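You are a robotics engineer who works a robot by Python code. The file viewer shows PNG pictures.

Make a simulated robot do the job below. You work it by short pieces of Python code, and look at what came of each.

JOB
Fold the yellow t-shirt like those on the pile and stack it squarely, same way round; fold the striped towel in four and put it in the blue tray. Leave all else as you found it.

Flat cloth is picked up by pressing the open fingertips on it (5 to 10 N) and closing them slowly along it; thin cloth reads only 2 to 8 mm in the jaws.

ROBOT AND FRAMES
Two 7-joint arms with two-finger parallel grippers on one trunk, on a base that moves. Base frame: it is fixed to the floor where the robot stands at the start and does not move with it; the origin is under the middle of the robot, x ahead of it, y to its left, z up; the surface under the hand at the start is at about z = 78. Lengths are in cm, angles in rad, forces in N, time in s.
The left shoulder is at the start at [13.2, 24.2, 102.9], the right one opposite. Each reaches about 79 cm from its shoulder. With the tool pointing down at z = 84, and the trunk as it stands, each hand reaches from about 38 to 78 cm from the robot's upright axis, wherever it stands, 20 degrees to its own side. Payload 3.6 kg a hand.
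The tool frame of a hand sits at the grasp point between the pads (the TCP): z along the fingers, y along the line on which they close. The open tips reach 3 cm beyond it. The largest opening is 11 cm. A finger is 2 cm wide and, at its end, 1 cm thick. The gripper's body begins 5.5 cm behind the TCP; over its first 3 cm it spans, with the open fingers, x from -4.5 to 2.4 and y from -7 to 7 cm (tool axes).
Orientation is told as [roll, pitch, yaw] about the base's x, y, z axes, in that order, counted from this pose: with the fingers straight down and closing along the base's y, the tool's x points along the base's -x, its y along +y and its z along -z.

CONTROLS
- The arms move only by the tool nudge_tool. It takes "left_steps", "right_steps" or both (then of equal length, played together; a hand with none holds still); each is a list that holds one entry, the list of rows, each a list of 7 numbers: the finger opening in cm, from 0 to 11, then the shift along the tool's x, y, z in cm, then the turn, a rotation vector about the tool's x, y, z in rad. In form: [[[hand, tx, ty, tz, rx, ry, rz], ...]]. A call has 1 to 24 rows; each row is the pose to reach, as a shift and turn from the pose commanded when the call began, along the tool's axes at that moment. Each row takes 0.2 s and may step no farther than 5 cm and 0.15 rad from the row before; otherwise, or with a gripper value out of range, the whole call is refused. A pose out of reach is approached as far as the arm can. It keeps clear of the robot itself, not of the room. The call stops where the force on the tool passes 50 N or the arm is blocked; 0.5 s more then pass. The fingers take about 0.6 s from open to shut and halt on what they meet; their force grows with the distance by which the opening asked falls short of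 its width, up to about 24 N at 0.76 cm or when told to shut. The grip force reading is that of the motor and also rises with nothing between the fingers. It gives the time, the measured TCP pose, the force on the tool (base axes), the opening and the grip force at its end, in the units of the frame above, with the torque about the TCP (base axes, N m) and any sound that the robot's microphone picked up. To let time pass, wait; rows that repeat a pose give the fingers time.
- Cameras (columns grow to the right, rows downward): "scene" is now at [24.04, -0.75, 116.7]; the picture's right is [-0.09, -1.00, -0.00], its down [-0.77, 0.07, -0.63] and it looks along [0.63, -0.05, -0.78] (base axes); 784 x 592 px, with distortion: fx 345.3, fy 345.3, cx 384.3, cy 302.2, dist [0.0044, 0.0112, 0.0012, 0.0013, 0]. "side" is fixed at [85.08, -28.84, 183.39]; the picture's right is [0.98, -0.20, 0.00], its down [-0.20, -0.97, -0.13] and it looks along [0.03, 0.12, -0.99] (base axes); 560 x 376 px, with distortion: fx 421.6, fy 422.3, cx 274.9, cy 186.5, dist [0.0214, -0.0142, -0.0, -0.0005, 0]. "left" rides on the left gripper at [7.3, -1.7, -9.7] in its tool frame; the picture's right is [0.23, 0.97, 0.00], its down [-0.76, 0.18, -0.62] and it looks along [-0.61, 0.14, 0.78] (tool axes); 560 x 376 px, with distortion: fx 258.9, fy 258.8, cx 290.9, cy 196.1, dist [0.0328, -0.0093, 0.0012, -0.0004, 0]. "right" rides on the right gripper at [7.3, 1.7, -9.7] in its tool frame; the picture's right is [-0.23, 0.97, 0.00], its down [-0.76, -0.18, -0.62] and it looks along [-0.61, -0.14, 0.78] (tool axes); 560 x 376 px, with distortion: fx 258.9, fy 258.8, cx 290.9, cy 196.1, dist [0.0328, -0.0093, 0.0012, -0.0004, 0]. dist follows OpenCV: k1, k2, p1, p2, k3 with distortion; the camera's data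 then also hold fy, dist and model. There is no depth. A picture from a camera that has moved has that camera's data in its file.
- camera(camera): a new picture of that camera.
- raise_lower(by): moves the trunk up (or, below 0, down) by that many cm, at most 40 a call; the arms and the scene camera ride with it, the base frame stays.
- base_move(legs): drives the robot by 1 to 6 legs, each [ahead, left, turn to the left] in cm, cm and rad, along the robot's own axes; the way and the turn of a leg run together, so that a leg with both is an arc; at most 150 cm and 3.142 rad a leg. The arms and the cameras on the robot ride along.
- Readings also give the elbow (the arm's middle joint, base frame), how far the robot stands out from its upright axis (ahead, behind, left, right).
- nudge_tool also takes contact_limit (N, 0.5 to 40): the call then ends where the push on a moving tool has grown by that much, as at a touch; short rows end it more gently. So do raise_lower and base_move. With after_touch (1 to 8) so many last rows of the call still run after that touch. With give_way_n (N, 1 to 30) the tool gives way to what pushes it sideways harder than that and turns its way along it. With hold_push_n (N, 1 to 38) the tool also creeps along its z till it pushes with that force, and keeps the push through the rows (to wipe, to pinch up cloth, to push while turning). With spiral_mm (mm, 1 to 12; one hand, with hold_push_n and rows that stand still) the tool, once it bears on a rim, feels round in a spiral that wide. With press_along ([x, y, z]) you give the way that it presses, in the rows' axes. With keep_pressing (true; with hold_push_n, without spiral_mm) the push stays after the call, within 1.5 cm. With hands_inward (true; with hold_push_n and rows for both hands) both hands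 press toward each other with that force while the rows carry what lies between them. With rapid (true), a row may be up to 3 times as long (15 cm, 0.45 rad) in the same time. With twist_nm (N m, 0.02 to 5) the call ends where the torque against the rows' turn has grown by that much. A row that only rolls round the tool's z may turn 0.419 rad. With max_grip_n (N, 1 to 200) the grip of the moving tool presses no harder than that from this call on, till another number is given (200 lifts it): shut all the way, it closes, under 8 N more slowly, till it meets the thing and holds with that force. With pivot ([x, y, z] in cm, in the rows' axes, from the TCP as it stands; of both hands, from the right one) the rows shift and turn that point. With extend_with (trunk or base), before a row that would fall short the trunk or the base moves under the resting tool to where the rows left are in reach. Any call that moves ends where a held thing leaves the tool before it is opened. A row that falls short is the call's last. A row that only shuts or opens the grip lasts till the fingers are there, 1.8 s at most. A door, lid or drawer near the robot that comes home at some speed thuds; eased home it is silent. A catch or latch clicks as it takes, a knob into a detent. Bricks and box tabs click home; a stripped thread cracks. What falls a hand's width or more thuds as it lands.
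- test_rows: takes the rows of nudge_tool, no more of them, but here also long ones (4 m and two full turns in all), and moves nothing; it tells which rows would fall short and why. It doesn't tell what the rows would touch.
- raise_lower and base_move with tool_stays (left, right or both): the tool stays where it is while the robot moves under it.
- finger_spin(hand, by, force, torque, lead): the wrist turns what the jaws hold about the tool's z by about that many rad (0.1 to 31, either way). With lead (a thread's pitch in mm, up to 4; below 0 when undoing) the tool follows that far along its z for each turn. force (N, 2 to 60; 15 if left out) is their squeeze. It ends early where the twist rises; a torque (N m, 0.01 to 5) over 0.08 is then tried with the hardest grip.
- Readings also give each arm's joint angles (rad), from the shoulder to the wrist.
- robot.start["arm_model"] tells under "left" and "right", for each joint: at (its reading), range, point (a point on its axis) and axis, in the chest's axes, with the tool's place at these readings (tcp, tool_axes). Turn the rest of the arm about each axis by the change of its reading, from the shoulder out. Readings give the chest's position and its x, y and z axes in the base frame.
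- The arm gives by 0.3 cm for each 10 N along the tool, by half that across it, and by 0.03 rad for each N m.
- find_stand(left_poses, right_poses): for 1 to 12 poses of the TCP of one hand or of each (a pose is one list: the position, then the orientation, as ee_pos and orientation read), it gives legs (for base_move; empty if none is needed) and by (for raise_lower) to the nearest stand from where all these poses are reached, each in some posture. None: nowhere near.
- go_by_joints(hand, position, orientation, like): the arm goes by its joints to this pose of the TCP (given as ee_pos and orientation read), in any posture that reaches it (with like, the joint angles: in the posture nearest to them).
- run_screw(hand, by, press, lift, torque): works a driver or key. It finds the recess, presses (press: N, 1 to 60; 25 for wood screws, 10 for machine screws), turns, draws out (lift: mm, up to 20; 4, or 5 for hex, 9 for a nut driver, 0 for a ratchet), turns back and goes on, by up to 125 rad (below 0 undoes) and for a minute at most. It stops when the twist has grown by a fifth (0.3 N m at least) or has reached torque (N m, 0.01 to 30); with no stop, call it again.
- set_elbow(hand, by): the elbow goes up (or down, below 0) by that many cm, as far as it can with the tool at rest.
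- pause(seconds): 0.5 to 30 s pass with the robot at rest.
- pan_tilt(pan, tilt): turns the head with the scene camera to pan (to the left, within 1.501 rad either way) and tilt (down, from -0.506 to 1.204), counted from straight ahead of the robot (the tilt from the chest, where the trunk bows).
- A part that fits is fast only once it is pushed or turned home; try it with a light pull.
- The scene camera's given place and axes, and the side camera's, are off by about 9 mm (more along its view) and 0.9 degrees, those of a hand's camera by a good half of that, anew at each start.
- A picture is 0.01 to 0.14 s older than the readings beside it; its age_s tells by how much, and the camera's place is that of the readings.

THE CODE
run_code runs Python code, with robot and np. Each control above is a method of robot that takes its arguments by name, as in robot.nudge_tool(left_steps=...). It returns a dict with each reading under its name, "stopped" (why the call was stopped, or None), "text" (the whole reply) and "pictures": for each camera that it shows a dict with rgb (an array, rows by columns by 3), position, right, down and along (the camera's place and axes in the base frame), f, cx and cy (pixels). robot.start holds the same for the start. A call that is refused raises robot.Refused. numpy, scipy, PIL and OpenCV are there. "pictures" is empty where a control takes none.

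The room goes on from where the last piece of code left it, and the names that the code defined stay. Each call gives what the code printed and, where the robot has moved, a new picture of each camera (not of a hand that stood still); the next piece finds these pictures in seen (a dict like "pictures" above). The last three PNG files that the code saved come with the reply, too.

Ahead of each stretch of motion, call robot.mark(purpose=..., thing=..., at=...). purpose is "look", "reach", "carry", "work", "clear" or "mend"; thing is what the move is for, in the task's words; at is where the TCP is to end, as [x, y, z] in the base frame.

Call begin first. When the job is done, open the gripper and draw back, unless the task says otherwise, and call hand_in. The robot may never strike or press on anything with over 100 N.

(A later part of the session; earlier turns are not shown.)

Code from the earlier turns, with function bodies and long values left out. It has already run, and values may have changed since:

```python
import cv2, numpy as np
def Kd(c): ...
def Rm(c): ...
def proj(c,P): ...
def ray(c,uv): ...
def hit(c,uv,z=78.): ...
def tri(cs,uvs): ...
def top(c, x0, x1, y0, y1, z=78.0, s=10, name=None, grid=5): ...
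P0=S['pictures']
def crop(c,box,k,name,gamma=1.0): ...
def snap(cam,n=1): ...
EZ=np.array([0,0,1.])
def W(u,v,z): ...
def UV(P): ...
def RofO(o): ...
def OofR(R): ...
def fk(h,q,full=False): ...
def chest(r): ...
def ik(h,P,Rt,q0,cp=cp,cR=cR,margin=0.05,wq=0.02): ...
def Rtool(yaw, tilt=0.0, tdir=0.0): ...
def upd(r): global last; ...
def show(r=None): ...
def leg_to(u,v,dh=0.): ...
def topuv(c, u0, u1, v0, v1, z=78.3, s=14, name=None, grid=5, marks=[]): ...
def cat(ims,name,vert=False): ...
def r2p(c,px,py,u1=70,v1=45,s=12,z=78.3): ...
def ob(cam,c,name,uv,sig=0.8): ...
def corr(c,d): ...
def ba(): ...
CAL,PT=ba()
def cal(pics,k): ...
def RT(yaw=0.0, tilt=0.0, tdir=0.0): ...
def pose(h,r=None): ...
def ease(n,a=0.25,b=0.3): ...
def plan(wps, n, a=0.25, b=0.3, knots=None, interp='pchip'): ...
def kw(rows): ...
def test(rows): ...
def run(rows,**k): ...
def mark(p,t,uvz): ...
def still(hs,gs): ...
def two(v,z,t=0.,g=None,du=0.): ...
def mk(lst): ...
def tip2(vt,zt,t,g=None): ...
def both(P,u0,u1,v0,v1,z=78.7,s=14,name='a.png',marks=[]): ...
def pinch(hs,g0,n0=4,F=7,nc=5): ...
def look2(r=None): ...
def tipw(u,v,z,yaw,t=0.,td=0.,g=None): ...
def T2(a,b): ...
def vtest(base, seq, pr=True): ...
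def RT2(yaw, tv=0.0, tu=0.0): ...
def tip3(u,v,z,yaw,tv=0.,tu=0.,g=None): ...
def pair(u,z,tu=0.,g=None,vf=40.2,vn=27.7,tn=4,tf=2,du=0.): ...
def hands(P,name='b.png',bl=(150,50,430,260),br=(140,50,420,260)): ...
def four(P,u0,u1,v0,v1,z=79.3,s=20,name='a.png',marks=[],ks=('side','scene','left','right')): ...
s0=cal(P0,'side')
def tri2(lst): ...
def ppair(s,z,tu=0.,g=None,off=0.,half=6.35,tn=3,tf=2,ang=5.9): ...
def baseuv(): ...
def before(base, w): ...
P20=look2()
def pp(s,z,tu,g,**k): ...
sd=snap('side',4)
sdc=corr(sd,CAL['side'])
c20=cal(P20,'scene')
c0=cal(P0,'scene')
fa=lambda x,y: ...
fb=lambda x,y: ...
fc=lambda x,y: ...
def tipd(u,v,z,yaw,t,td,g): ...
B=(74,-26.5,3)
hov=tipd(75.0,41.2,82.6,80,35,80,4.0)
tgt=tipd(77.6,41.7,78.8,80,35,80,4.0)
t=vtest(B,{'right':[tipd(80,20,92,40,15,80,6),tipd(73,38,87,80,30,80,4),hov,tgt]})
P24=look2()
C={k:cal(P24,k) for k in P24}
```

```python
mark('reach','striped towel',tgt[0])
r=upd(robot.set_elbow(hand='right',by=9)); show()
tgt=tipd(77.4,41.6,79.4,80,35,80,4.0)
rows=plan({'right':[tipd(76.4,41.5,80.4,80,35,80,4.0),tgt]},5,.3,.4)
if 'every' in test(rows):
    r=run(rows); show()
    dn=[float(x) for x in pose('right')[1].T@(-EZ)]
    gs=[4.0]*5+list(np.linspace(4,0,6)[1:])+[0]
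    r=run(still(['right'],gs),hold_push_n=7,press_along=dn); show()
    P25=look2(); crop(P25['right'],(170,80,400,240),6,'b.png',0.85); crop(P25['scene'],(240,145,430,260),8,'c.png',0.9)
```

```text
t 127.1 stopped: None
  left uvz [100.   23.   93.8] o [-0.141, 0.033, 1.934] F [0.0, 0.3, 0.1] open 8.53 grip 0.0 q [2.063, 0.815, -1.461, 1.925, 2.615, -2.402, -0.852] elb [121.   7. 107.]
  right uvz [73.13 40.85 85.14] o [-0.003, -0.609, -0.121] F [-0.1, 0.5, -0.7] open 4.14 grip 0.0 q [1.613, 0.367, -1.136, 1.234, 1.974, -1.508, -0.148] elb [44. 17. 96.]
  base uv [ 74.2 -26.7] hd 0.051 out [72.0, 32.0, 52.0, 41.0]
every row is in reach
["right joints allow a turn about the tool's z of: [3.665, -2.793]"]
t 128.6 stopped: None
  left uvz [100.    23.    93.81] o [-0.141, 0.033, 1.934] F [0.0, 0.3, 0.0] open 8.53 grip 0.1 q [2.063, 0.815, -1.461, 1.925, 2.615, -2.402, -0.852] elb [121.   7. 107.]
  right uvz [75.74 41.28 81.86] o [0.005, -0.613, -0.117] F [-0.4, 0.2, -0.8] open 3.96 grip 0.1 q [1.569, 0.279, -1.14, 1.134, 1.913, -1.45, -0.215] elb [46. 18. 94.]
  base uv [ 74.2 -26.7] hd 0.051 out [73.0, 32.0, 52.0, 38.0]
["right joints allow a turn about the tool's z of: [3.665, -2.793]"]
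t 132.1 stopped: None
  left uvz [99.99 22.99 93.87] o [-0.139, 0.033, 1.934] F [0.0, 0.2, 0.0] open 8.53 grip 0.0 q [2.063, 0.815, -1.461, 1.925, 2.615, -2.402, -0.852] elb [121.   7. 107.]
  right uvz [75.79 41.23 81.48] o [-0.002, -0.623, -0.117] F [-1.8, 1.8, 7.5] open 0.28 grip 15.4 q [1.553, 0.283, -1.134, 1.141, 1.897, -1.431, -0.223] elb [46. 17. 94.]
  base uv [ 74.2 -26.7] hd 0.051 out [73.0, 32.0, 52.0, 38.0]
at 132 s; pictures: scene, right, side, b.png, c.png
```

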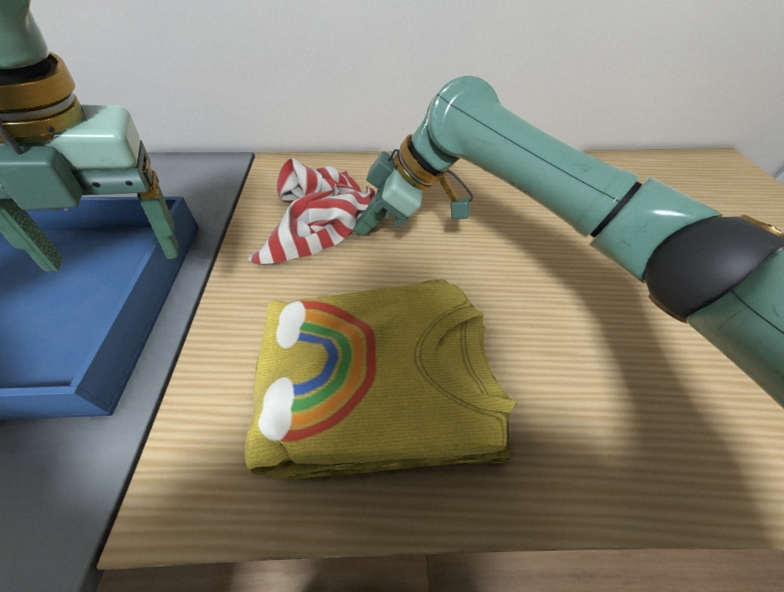

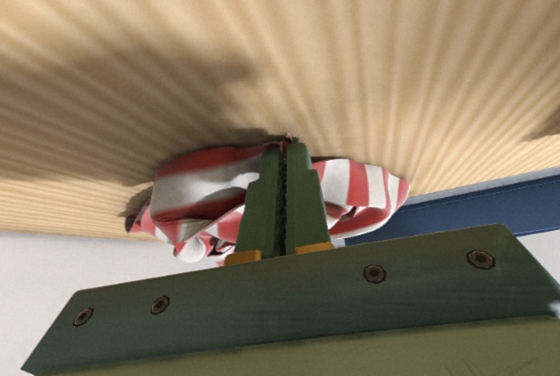

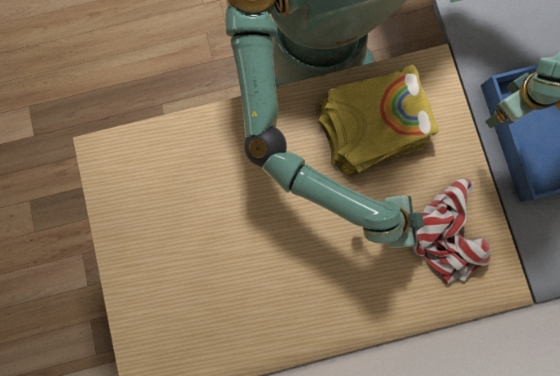

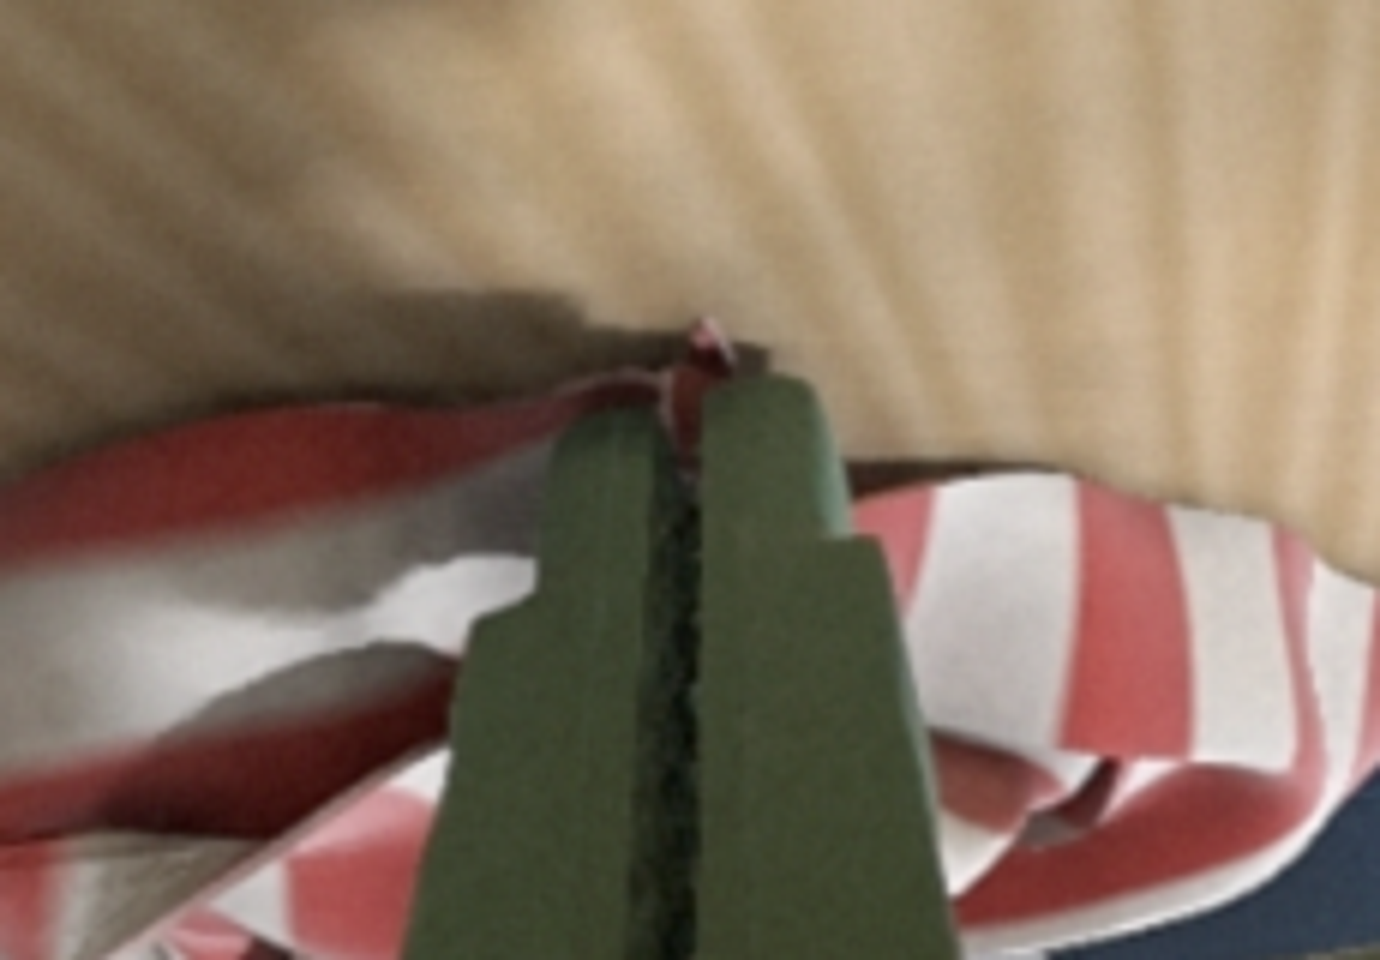

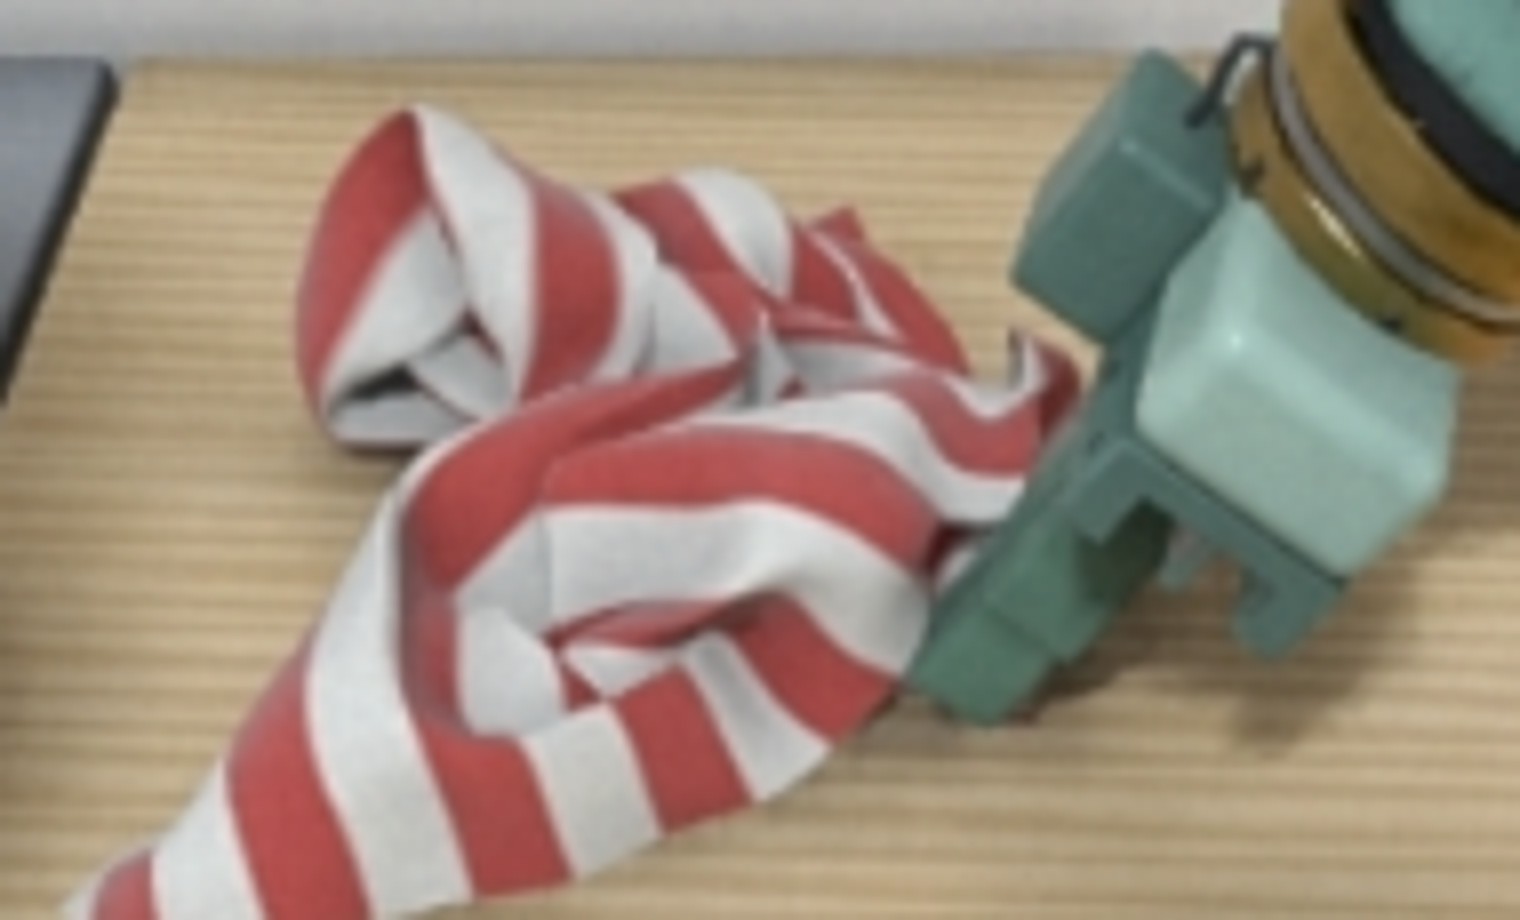

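```python
wp=[tipd(72,42.5,83,80,36,80,None),tipd(62,44,95,78,45,70,None),tipd(52,41,115,70,62,55,None)]
rows=plan({'right':wp},16,.25,.3)
if 'every' in test(rows):
    mark('work','striped towel',wp[-1][0]); r=run(rows); show()
```

```text
every row is in reach
["right joints allow a turn about the tool's z of: [3.491, -3.491]"]
t 135.6 stopped: None
  left uvz [99.99 23.03 93.84] o [-0.141, 0.033, 1.934] F [0.1, 0.3, 0.1] open 8.53 grip 0.0 q [2.056, 0.815, -1.459, 1.925, 2.609, -2.4, -0.853] elb [121.   7. 107.]
  right uvz [ 50.03  39.67 116.15] o [-0.447, -1.012, -0.04] F [-0.3, 1.3, -0.5] open 0.28 grip 15.0 q [1.902, 0.876, -0.777, 1.386, 2.299, -1.62, -0.115] elb [ 29.  10. 105.]
  base uv [ 74.2 -26.7] hd 0.051 out [68.0, 32.0, 52.0, 54.0]
at 136 s; pictures: scene, right, side
```

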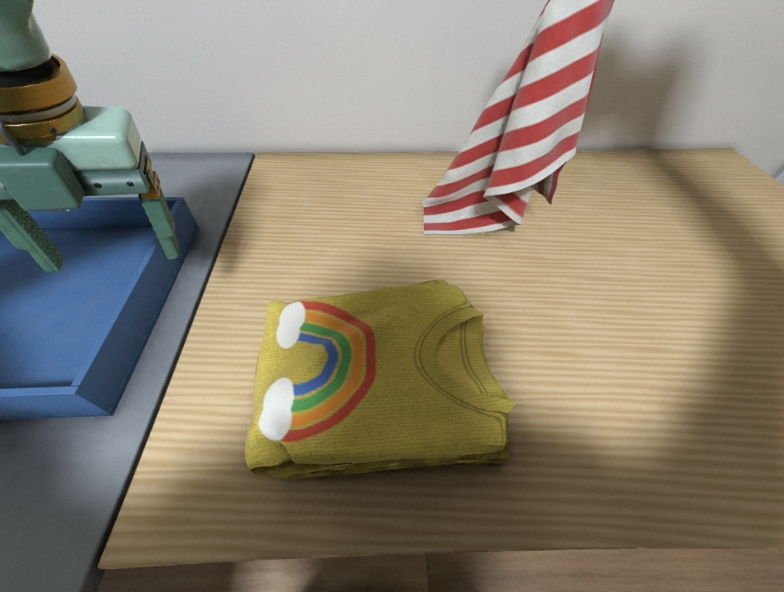

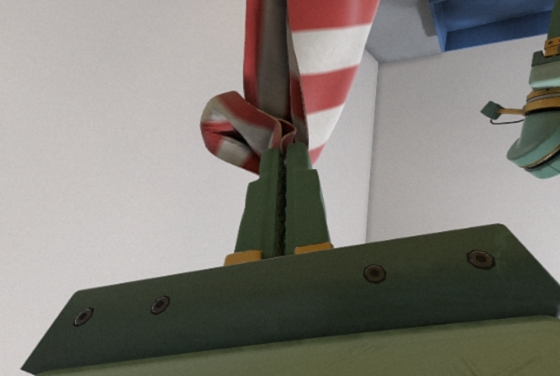

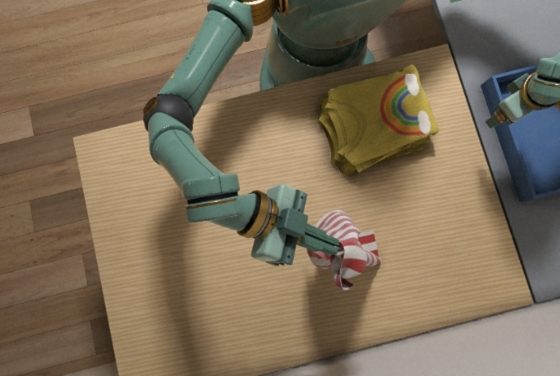

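```python
P26=look2(); sc=snap('scene',3); sd=snap('side',3)
crop(sc,(410,0,630,250),5,'a.png',0.9); crop(sd,(290,195,400,300),9,'b.png',0.9)
```

```text
at 138 s; pictures: a.png, b.png
```

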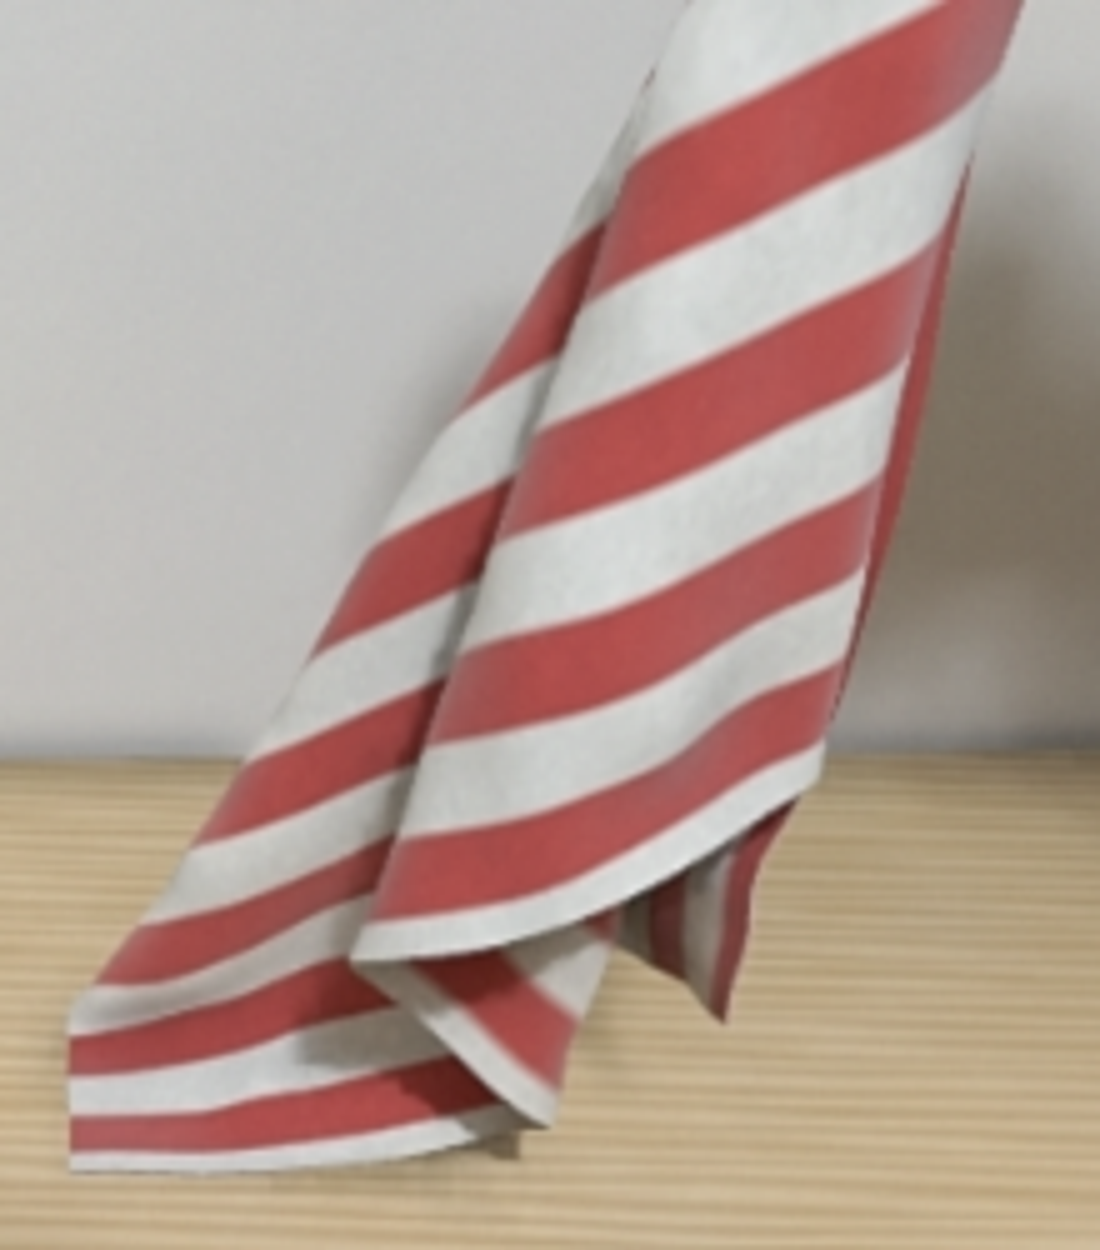

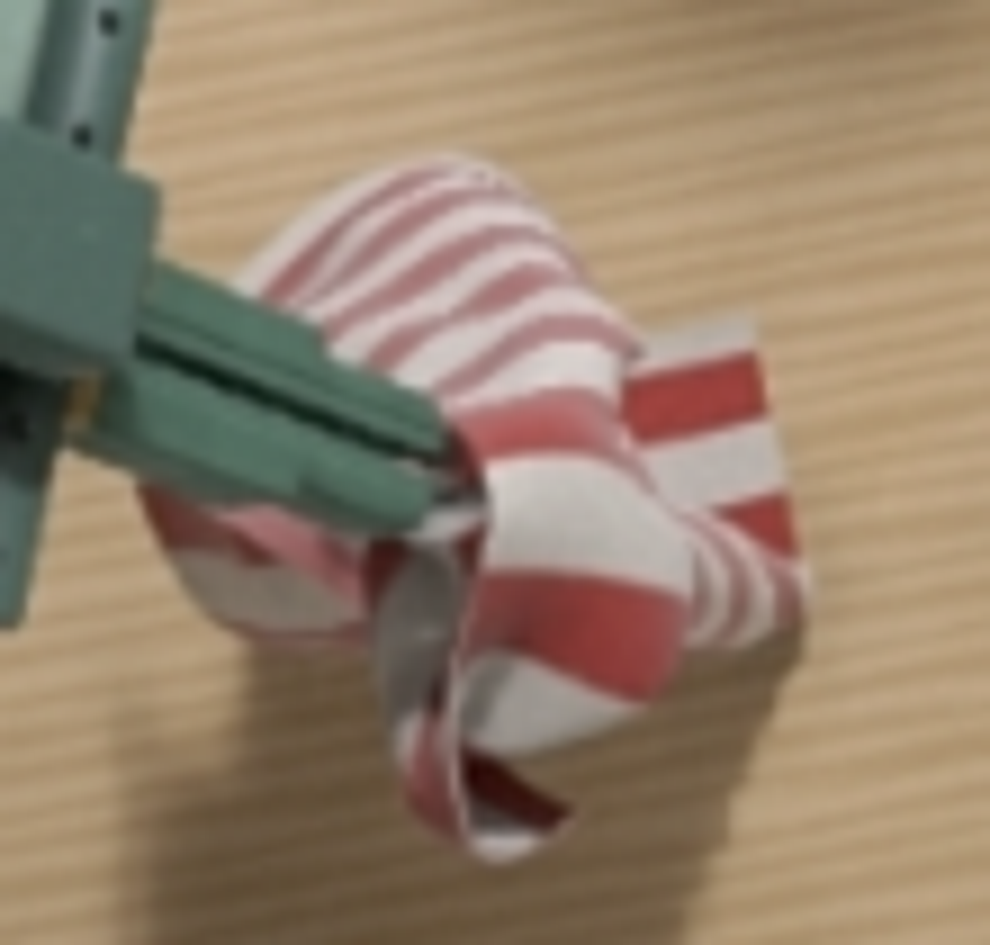

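```python
rc=snap('right',3); crop(rc,(185,0,395,200),6,'a.png',0.75)
scc=corr(sc,CAL['scene']); sdc=corr(sd,CAL['side'])
ga=lambda x,y:(410+x/5-.4,y/5-.4); gb=lambda x,y:(290+x/9-.45,195+y/9-.45)
print('C',tri2([(scc,ga(70,1170)),(sdc,gb(752,315))]))
print('D?',tri2([(scc,ga(822,778)),(sdc,gb(135,480))]),tri2([(scc,ga(822,778)),(sdc,gb(235,285))]))
print('bend',tri2([(scc,ga(352,958)),(sdc,gb(455,150))]))
print('B?',tri2([(scc,ga(725,1022)),(sdc,gb(135,480))]),tri2([(scc,ga(725,1022)),(sdc,gb(235,635))]))
for z in(82,85,88,91,94): print(z,UV(hit(scc,[ga(725,1022),ga(822,778)],z)).round(1).tolist(),((proj(sdc,hit(scc,[ga(725,1022),ga(822,778)],z))-[290,195])*9).round().tolist())
```

```text
C (array([66.99, 40.68, 78.6 ]), array([0.01, 0.01]))
D? (array([48.54, 40.51, 91.98]), array([0.12, 0.12])) (array([51.49, 36.44, 94.39]), array([0.5, 0.5]))
bend (array([59.91, 35.34, 89.49]), array([1.51, 1.51]))
B? (array([48.58, 40.43, 84.57]), array([0.57, 0.57])) (array([48.66, 43.84, 83.09]), array([2.46, 2.46]))
82 [[45.9, 43.6, 82.0], [37.4, 58.3, 82.0]] [[37.0, 608.0], [-141.0, 1257.0]]
85 [[48.5, 39.5, 85.0], [40.7, 53.0, 85.0]] [[99.0, 433.0], [-66.0, 1033.0]]
88 [[51.1, 35.4, 88.0], [44.0, 47.6, 88.0]] [[163.0, 248.0], [12.0, 799.0]]
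91 [[53.6, 31.3, 91.0], [47.4, 42.2, 91.0]] [[231.0, 55.0], [94.0, 554.0]]
94 [[56.2, 27.3, 94.0], [50.7, 36.8, 94.0]] [[302.0, -149.0], [180.0, 298.0]]
at 138 s; pictures: a.png
```

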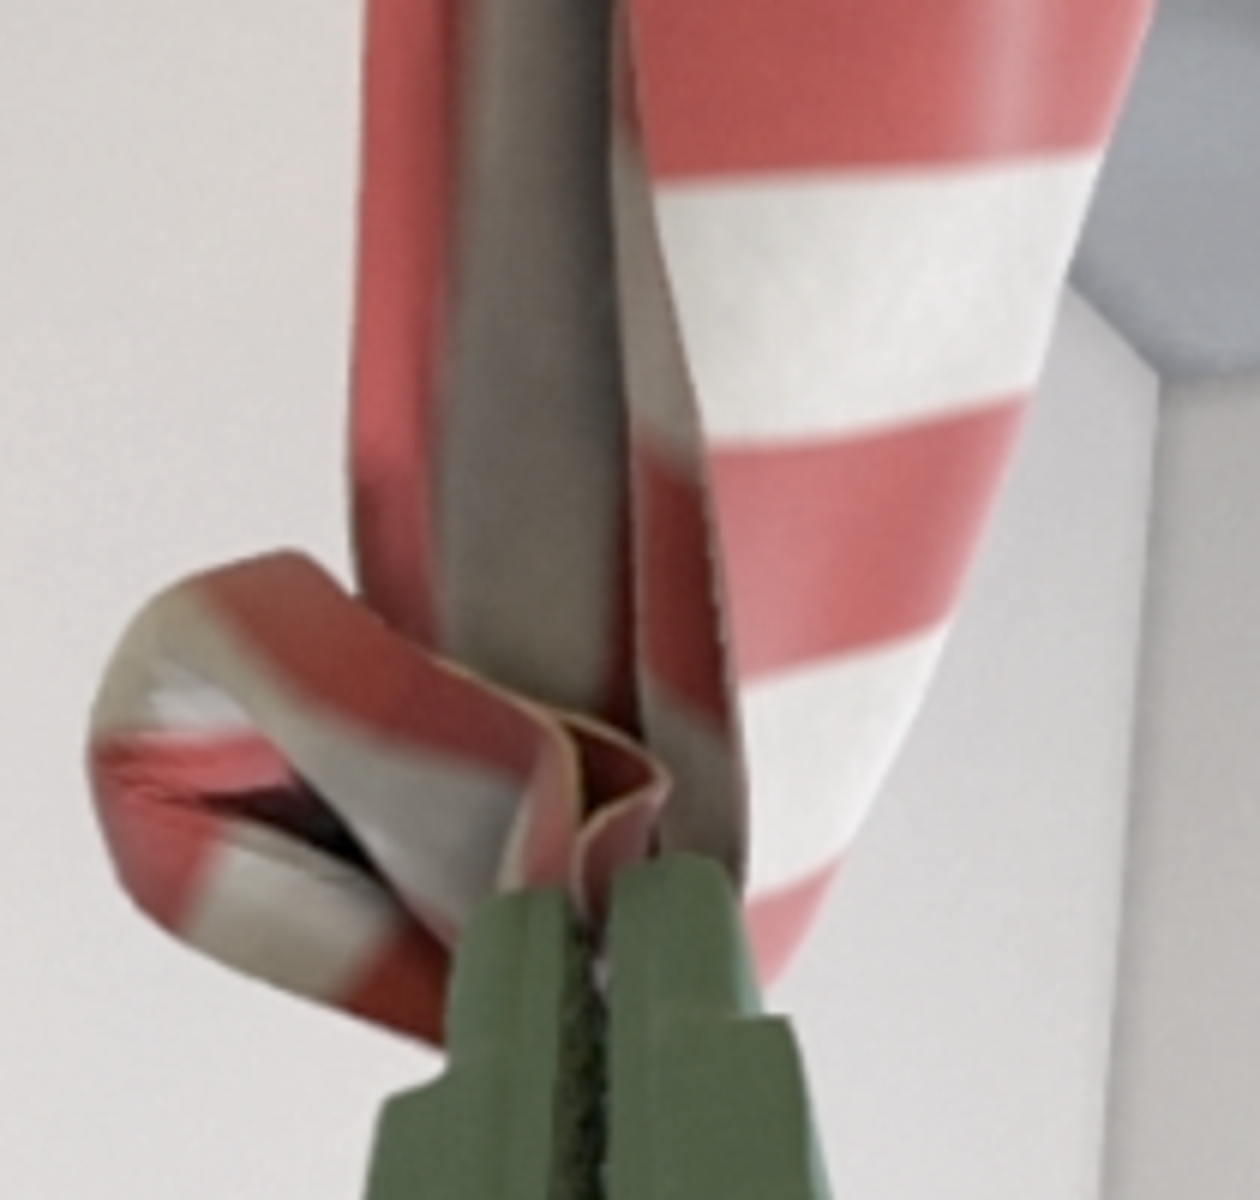

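```python
topuv(sdc,50,75,30,55,z=78.4,s=30,grid=1,name='a.png')
B=(48,-26.5,0)
pr,Rr_=pose('right'); cur=(tuple(UV(pr)[0]),Rr_,0)
hov=tipd(67.0,42.8,82.5,-90,18,-90,3.6); tgt=tipd(65.0,43.0,78.6,-90,18,-90,3.6)
t=vtest(B,{'right':[cur]*4,'left':[tipd(74,28,91,-150,5,-90,6),tipd(71,39,88,-100,15,-90,4),hov,tgt]})
if 'every' in t:
    mark('reach','striped towel',tgt[0])
    r=upd(robot.base_move(legs=[leg_to(B[0],B[1],np.radians(B[2]))],tool_stays='right')); show(); print(r['text'][-100:])
```

```text
(48, -26.5, 0) every row is in reach
t 144.1 stopped: None
  left uvz [71.7  24.41 93.81] o [-0.141, 0.033, 1.885] F [0.0, 0.2, 0.1] open 8.53 grip 0.0 q [2.056, 0.815, -1.461, 1.925, 2.609, -2.4, -0.853] elb [ 93.  10. 107.]
  right uvz [ 50.57  39.73 116.17] o [-0.449, -1.012, -0.04] F [-0.5, 1.4, -0.8] open 0.28 grip 15.1 q [2.011, 0.293, -0.977, 1.363, 1.801, -1.347, 0.243] elb [ 18.  17. 108.]
  base uv [ 48.2 -26.4] hd -0.001 out [69.0, 32.0, 52.0, 39.0]
.9474, -0.3152], [0.9983, 0.0579, -0.0002], [0.0184, -0.3147, 0.949]]
head pan, tilt: [-0.087, 0.89]
at 144 s; pictures: scene, right, left, side, a.png
```

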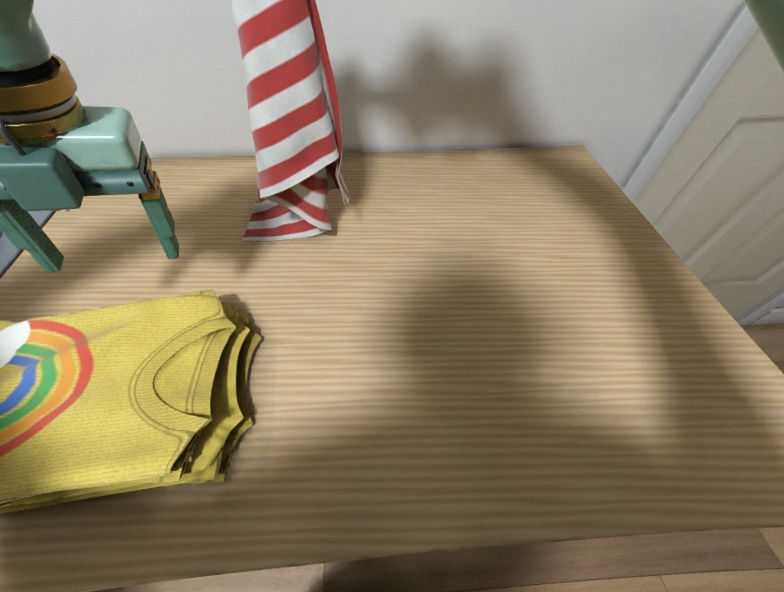

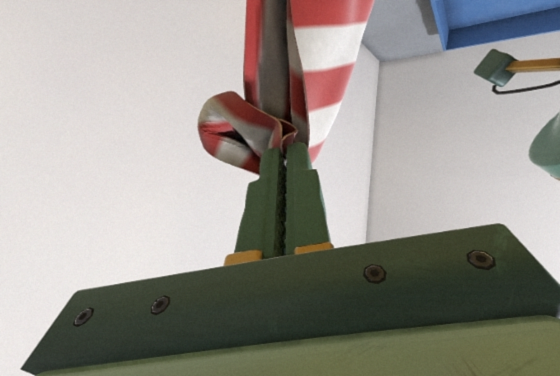

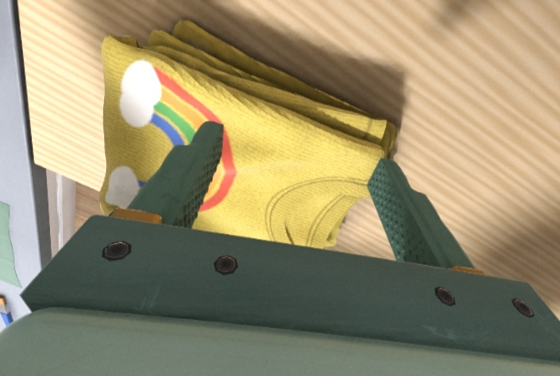

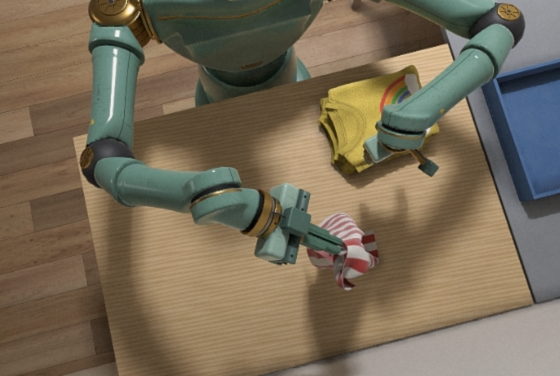

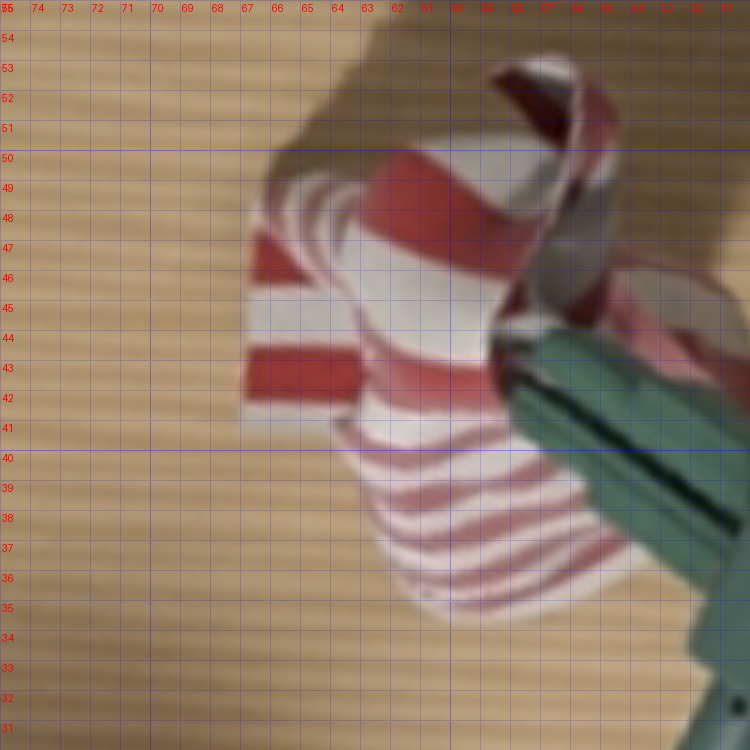

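```python
hov=tipd(66.0,42.8,81.5,-90,16,-90,3.4); tgt=tipd(65.2,42.9,78.8,-90,16,-90,3.4)
rows=plan({'left':[tipd(73.5,31,90.5,-140,7,-90,6),tipd(69.5,40.5,86.5,-100,14,-90,4),hov,tgt]},16,.15,.3)
if 'every' in test(rows):
    r=run(rows); show()
    Q=look2(); crop(Q['left'],(150,40,430,250),4,'a.png',0.85)
    topuv(cal(Q,'left'),58,72,35,50,z=78.4,s=40,grid=1,name='b.png')
```

```text
every row is in reach
["left joints allow a turn about the tool's z of: [2.618, -3.84]"]
t 148.6 stopped: None
  left uvz [65.99 42.94 81.7 ] o [0.0, -0.283, -3.086] F [-0.3, -0.3, 0.6] open 3.43 grip 0.0 q [1.756, 0.415, -1.374, 0.932, 2.187, -1.777, -0.529] elb [ 83.  16. 100.]
  right uvz [ 50.56  39.74 116.15] o [-0.446, -1.012, -0.042] F [-0.6, 1.4, -0.4] open 0.28 grip 15.4 q [2.011, 0.295, -0.977, 1.363, 1.801, -1.349, 0.243] elb [ 18.  17. 108.]
  base uv [ 48.2 -26.4] hd -0.001 out [75.0, 32.0, 41.0, 39.0]
at 149 s; pictures: scene, left, side, a.png, b.png
```

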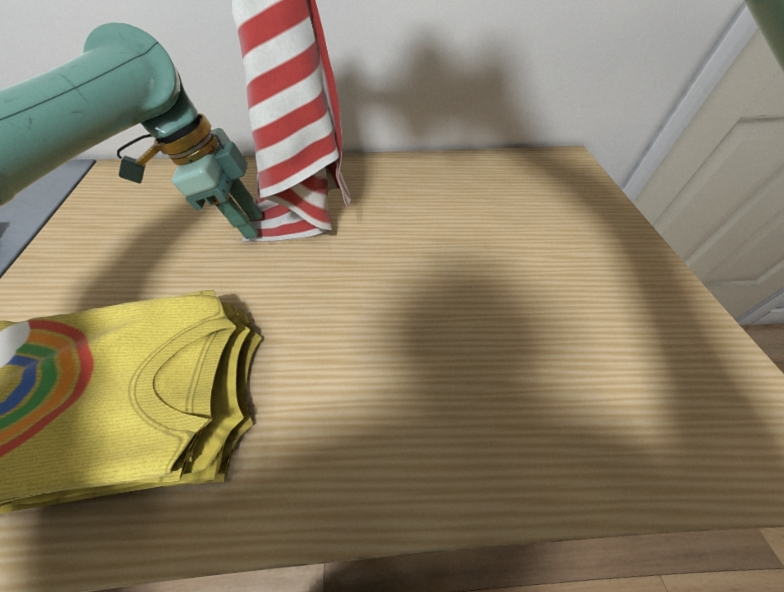

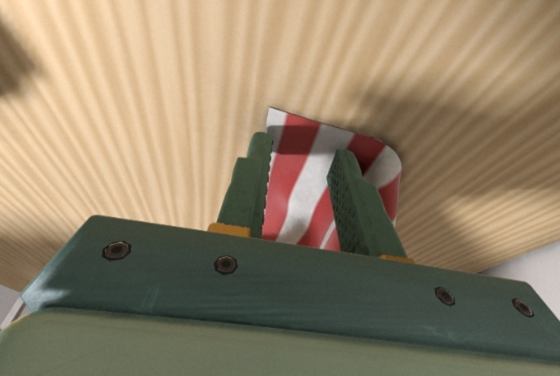

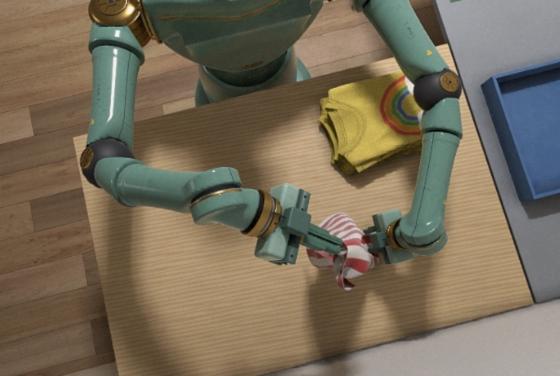

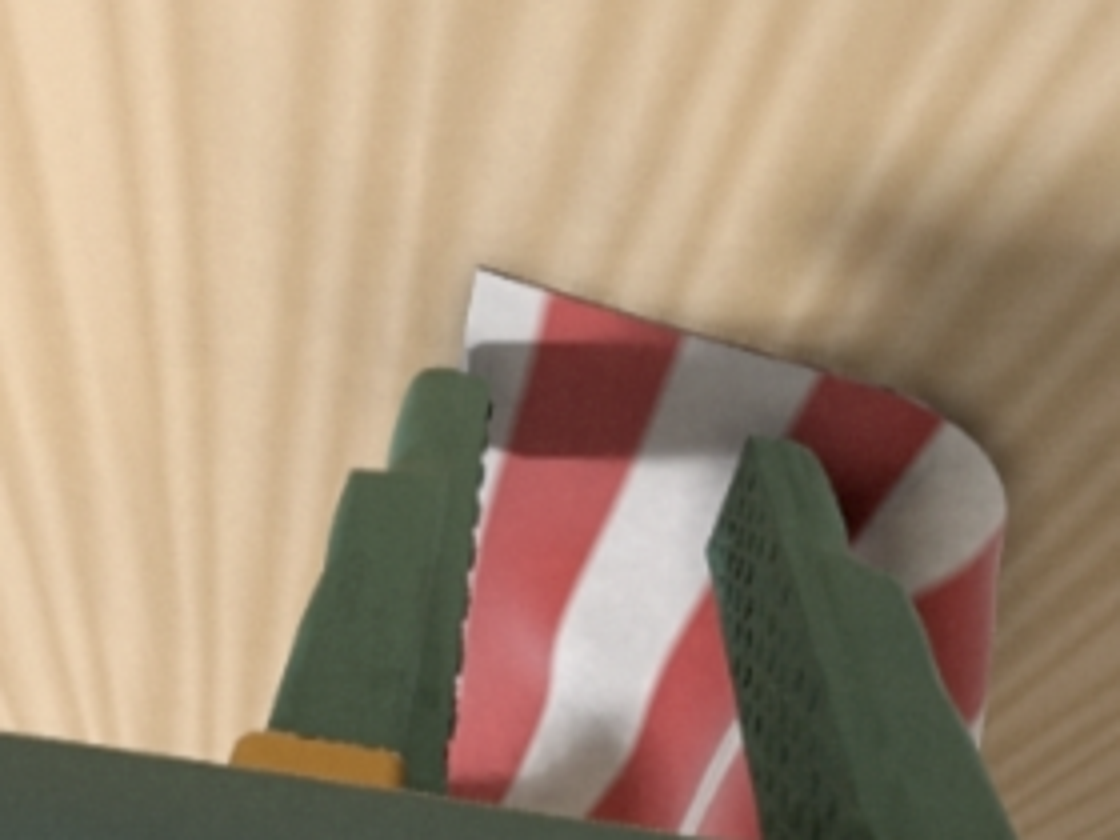

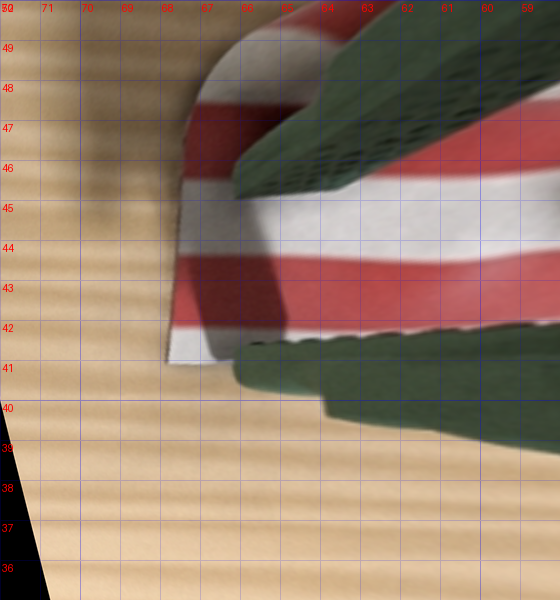

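```python
def pinch2(hs,g0,n0=4,F=7,nc=5):
    gs=[g0]*n0+list(np.linspace(g0,0,nc+1)[1:])+[0]
    k={}
    if len(hs)==1: k['press_along']=[float(x) for x in pose(hs[0])[1].T@(-EZ)]
    return run(still(hs,gs),hold_push_n=F,**k)
r=pinch2(['left'],3.4); show()
Q=look2(); crop(Q['left'],(190,70,410,230),5,'a.png',0.85)
```

```text
["left joints allow a turn about the tool's z of: [2.618, -3.84]"]
t 151.6 stopped: None
  left uvz [65.93 42.95 81.01] o [0.005, -0.279, -3.087] F [-0.2, -0.3, 6.4] open 0.97 grip 19.6 q [1.74, 0.412, -1.37, 0.932, 2.166, -1.761, -0.536] elb [82. 16. 99.]
  right uvz [ 50.55  39.7  116.18] o [-0.448, -1.012, -0.04] F [0.0, 1.0, -0.5] open 0.28 grip 14.6 q [2.011, 0.295, -0.977, 1.363, 1.801, -1.349, 0.243] elb [ 18.  17. 108.]
  base uv [ 48.2 -26.4] hd -0.001 out [75.0, 32.0, 41.0, 39.0]
at 152 s; pictures: scene, left, side, a.png
```

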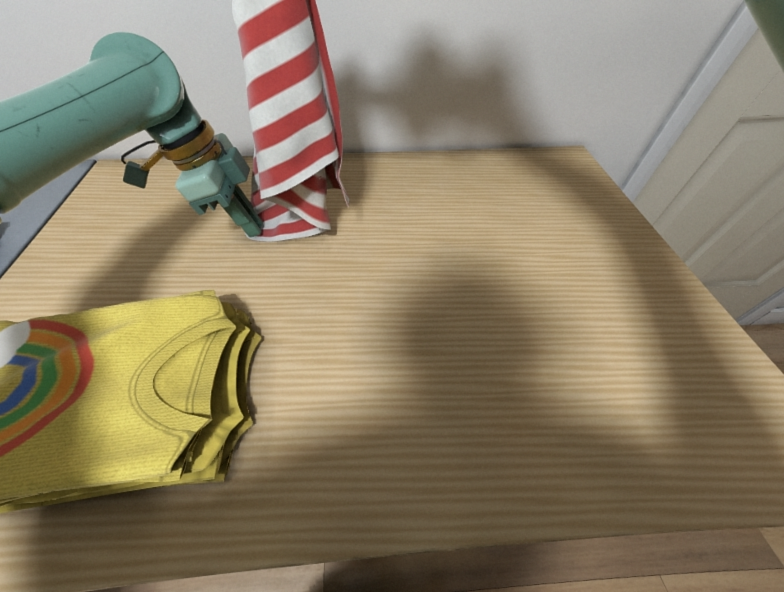

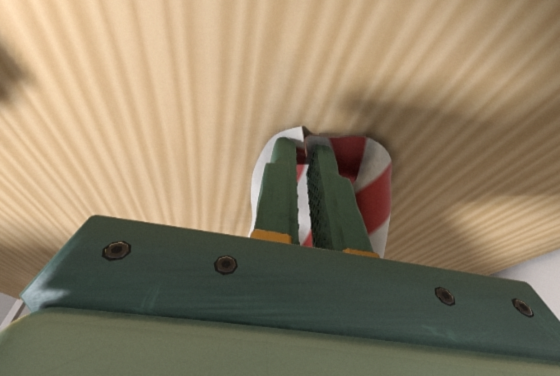

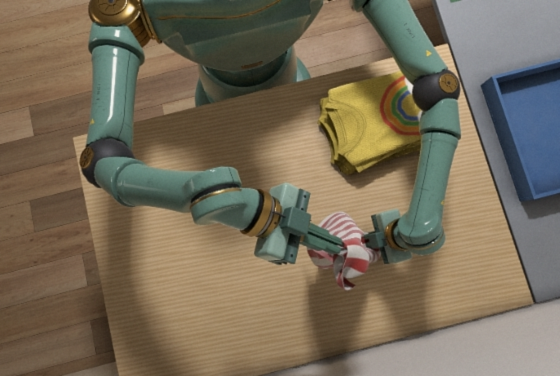

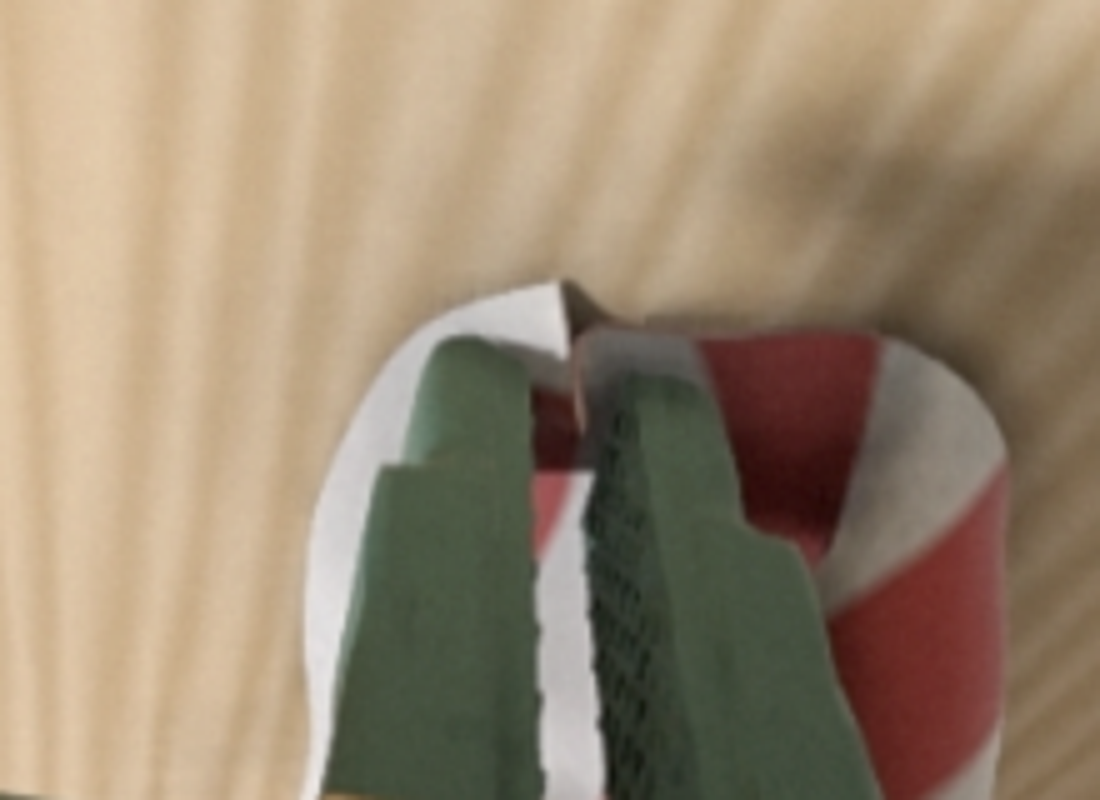

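```python
mark('work','striped towel',(68,21,112))
rows=plan({'left':[tipd(66.5,42,85,-90,18,-88,None)],'right':[tipd(48,39.5,114.5,72,60,55,None)]},5,.4,.3)
r=run(rows); show()
if r['left_opening']>0.1 and r['left_grasp_force']>5:
    rows=plan({'left':[tipd(68.5,35,98,-90,28,-55,None),tipd(67.5,22,110,-90,40,-25,None)],'right':[tipd(36,32,113,80,52,45,None),tipd(29,22,110,90,40,25,None)]},13,.2,.3)
    Q=look2(); crop(Q['left'],(190,70,410,230),5,'a.png',0.85)
    test(rows)
```

```text
["left joints allow a turn about the tool's z of: [2.793, -3.84]", "right joints allow a turn about the tool's z of: [3.491, -3.316]"]
t 153.4 stopped: None
  left uvz [67.51 41.98 87.55] o [0.003, -0.312, -3.086] F [-0.2, -0.5, 0.6] open 0.28 grip 3.1 q [1.834, 0.49, -1.34, 1.021, 2.295, -1.894, -0.433] elb [ 85.  15. 102.]
  right uvz [ 45.91  38.02 115.98] o [-0.466, -0.979, -0.009] F [-0.3, 1.2, -0.4] open 0.28 grip 15.2 q [1.995, 0.429, -0.953, 1.489, 1.888, -1.414, 0.237] elb [ 13.  16. 108.]
  base uv [ 48.2 -26.4] hd -0.001 out [74.0, 32.0, 44.0, 43.0]
at 154 s; pictures: scene, right, left, side
```

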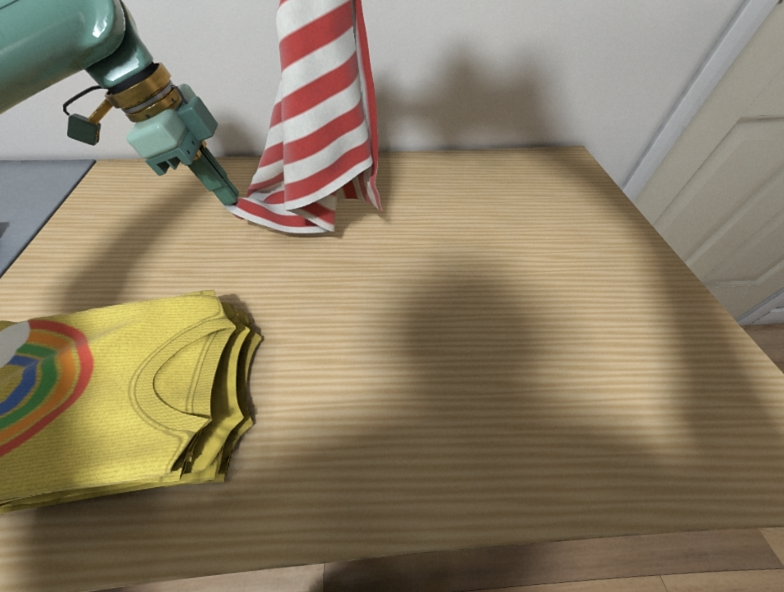

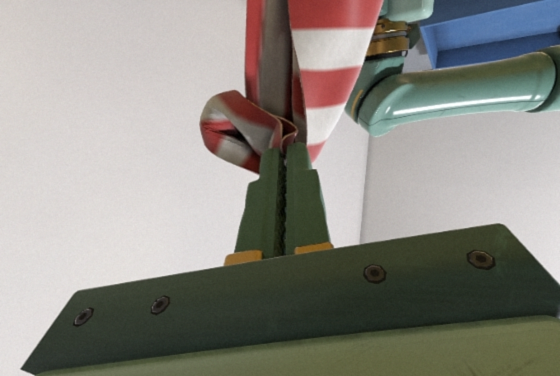

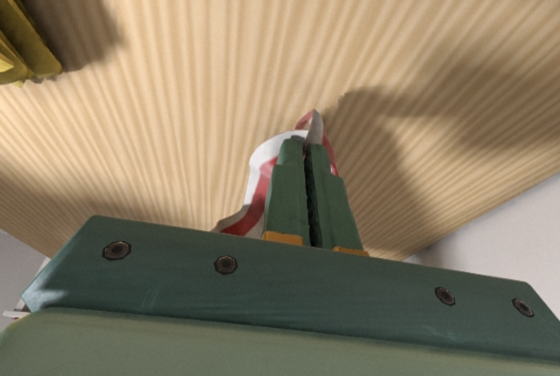

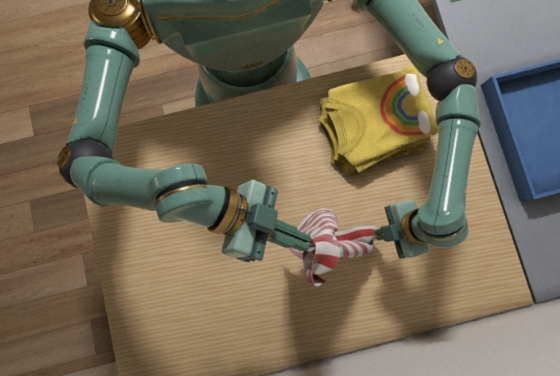

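```python
rows=plan({'left':[tipd(68.5,35,98,-90,28,-55,None),tipd(67.5,22,110,-90,40,-25,None)],'right':[tipd(37,31,113,80,52,45,None),tipd(29,22,110,90,40,25,None)]},13,.2,.3)
if 'every' in test(rows):
    r=run(rows); show()
    if r['stopped'] is None and r['left_opening']>0.15:
        r=upd(robot.base_move(legs=[leg_to(32,-32,0)])); show()
```

```text
every row is in reach
["left joints allow a turn about the tool's z of: [4.014, -2.967]", "right joints allow a turn about the tool's z of: [2.967, -4.014]"]
t 157.8 stopped: None
  left uvz [ 68.32  20.13 112.19] o [0.651, -0.276, 3.103] F [0.1, -0.8, 0.1] open 0.25 grip 2.9 q [2.375, 1.026, -1.182, 2.196, 2.367, -1.904, 0.307] elb [ 98.   2. 113.]
  right uvz [ 28.17  20.26 112.29] o [-0.65, -0.274, 0.143] F [0.6, 0.4, -0.3] open 0.25 grip 14.6 q [2.283, 1.007, -1.066, 2.19, 2.395, -2.002, 0.368] elb [ -1.   4. 111.]
  base uv [ 48.2 -26.4] hd -0.001 out [49.0, 32.0, 56.0, 56.0]
t 160.0 stopped: None
  left uvz [ 52.04  14.61 112.23] o [0.651, -0.276, 3.107] F [-0.2, -0.4, 0.1] open 0.25 grip 3.0 q [2.375, 1.026, -1.182, 2.194, 2.367, -1.904, 0.305] elb [ 82.  -3. 113.]
  right uvz [ 11.89  14.82 112.32] o [-0.649, -0.276, 0.147] F [0.0, 0.6, -0.1] open 0.25 grip 15.3 q [2.283, 1.007, -1.066, 2.19, 2.393, -2.0, 0.367] elb [-17.  -2. 111.]
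  base uv [ 32.2 -31.9] hd 0.005 out [49.0, 30.0, 56.0, 56.0]
at 160 s; pictures: scene, right, left, side
```

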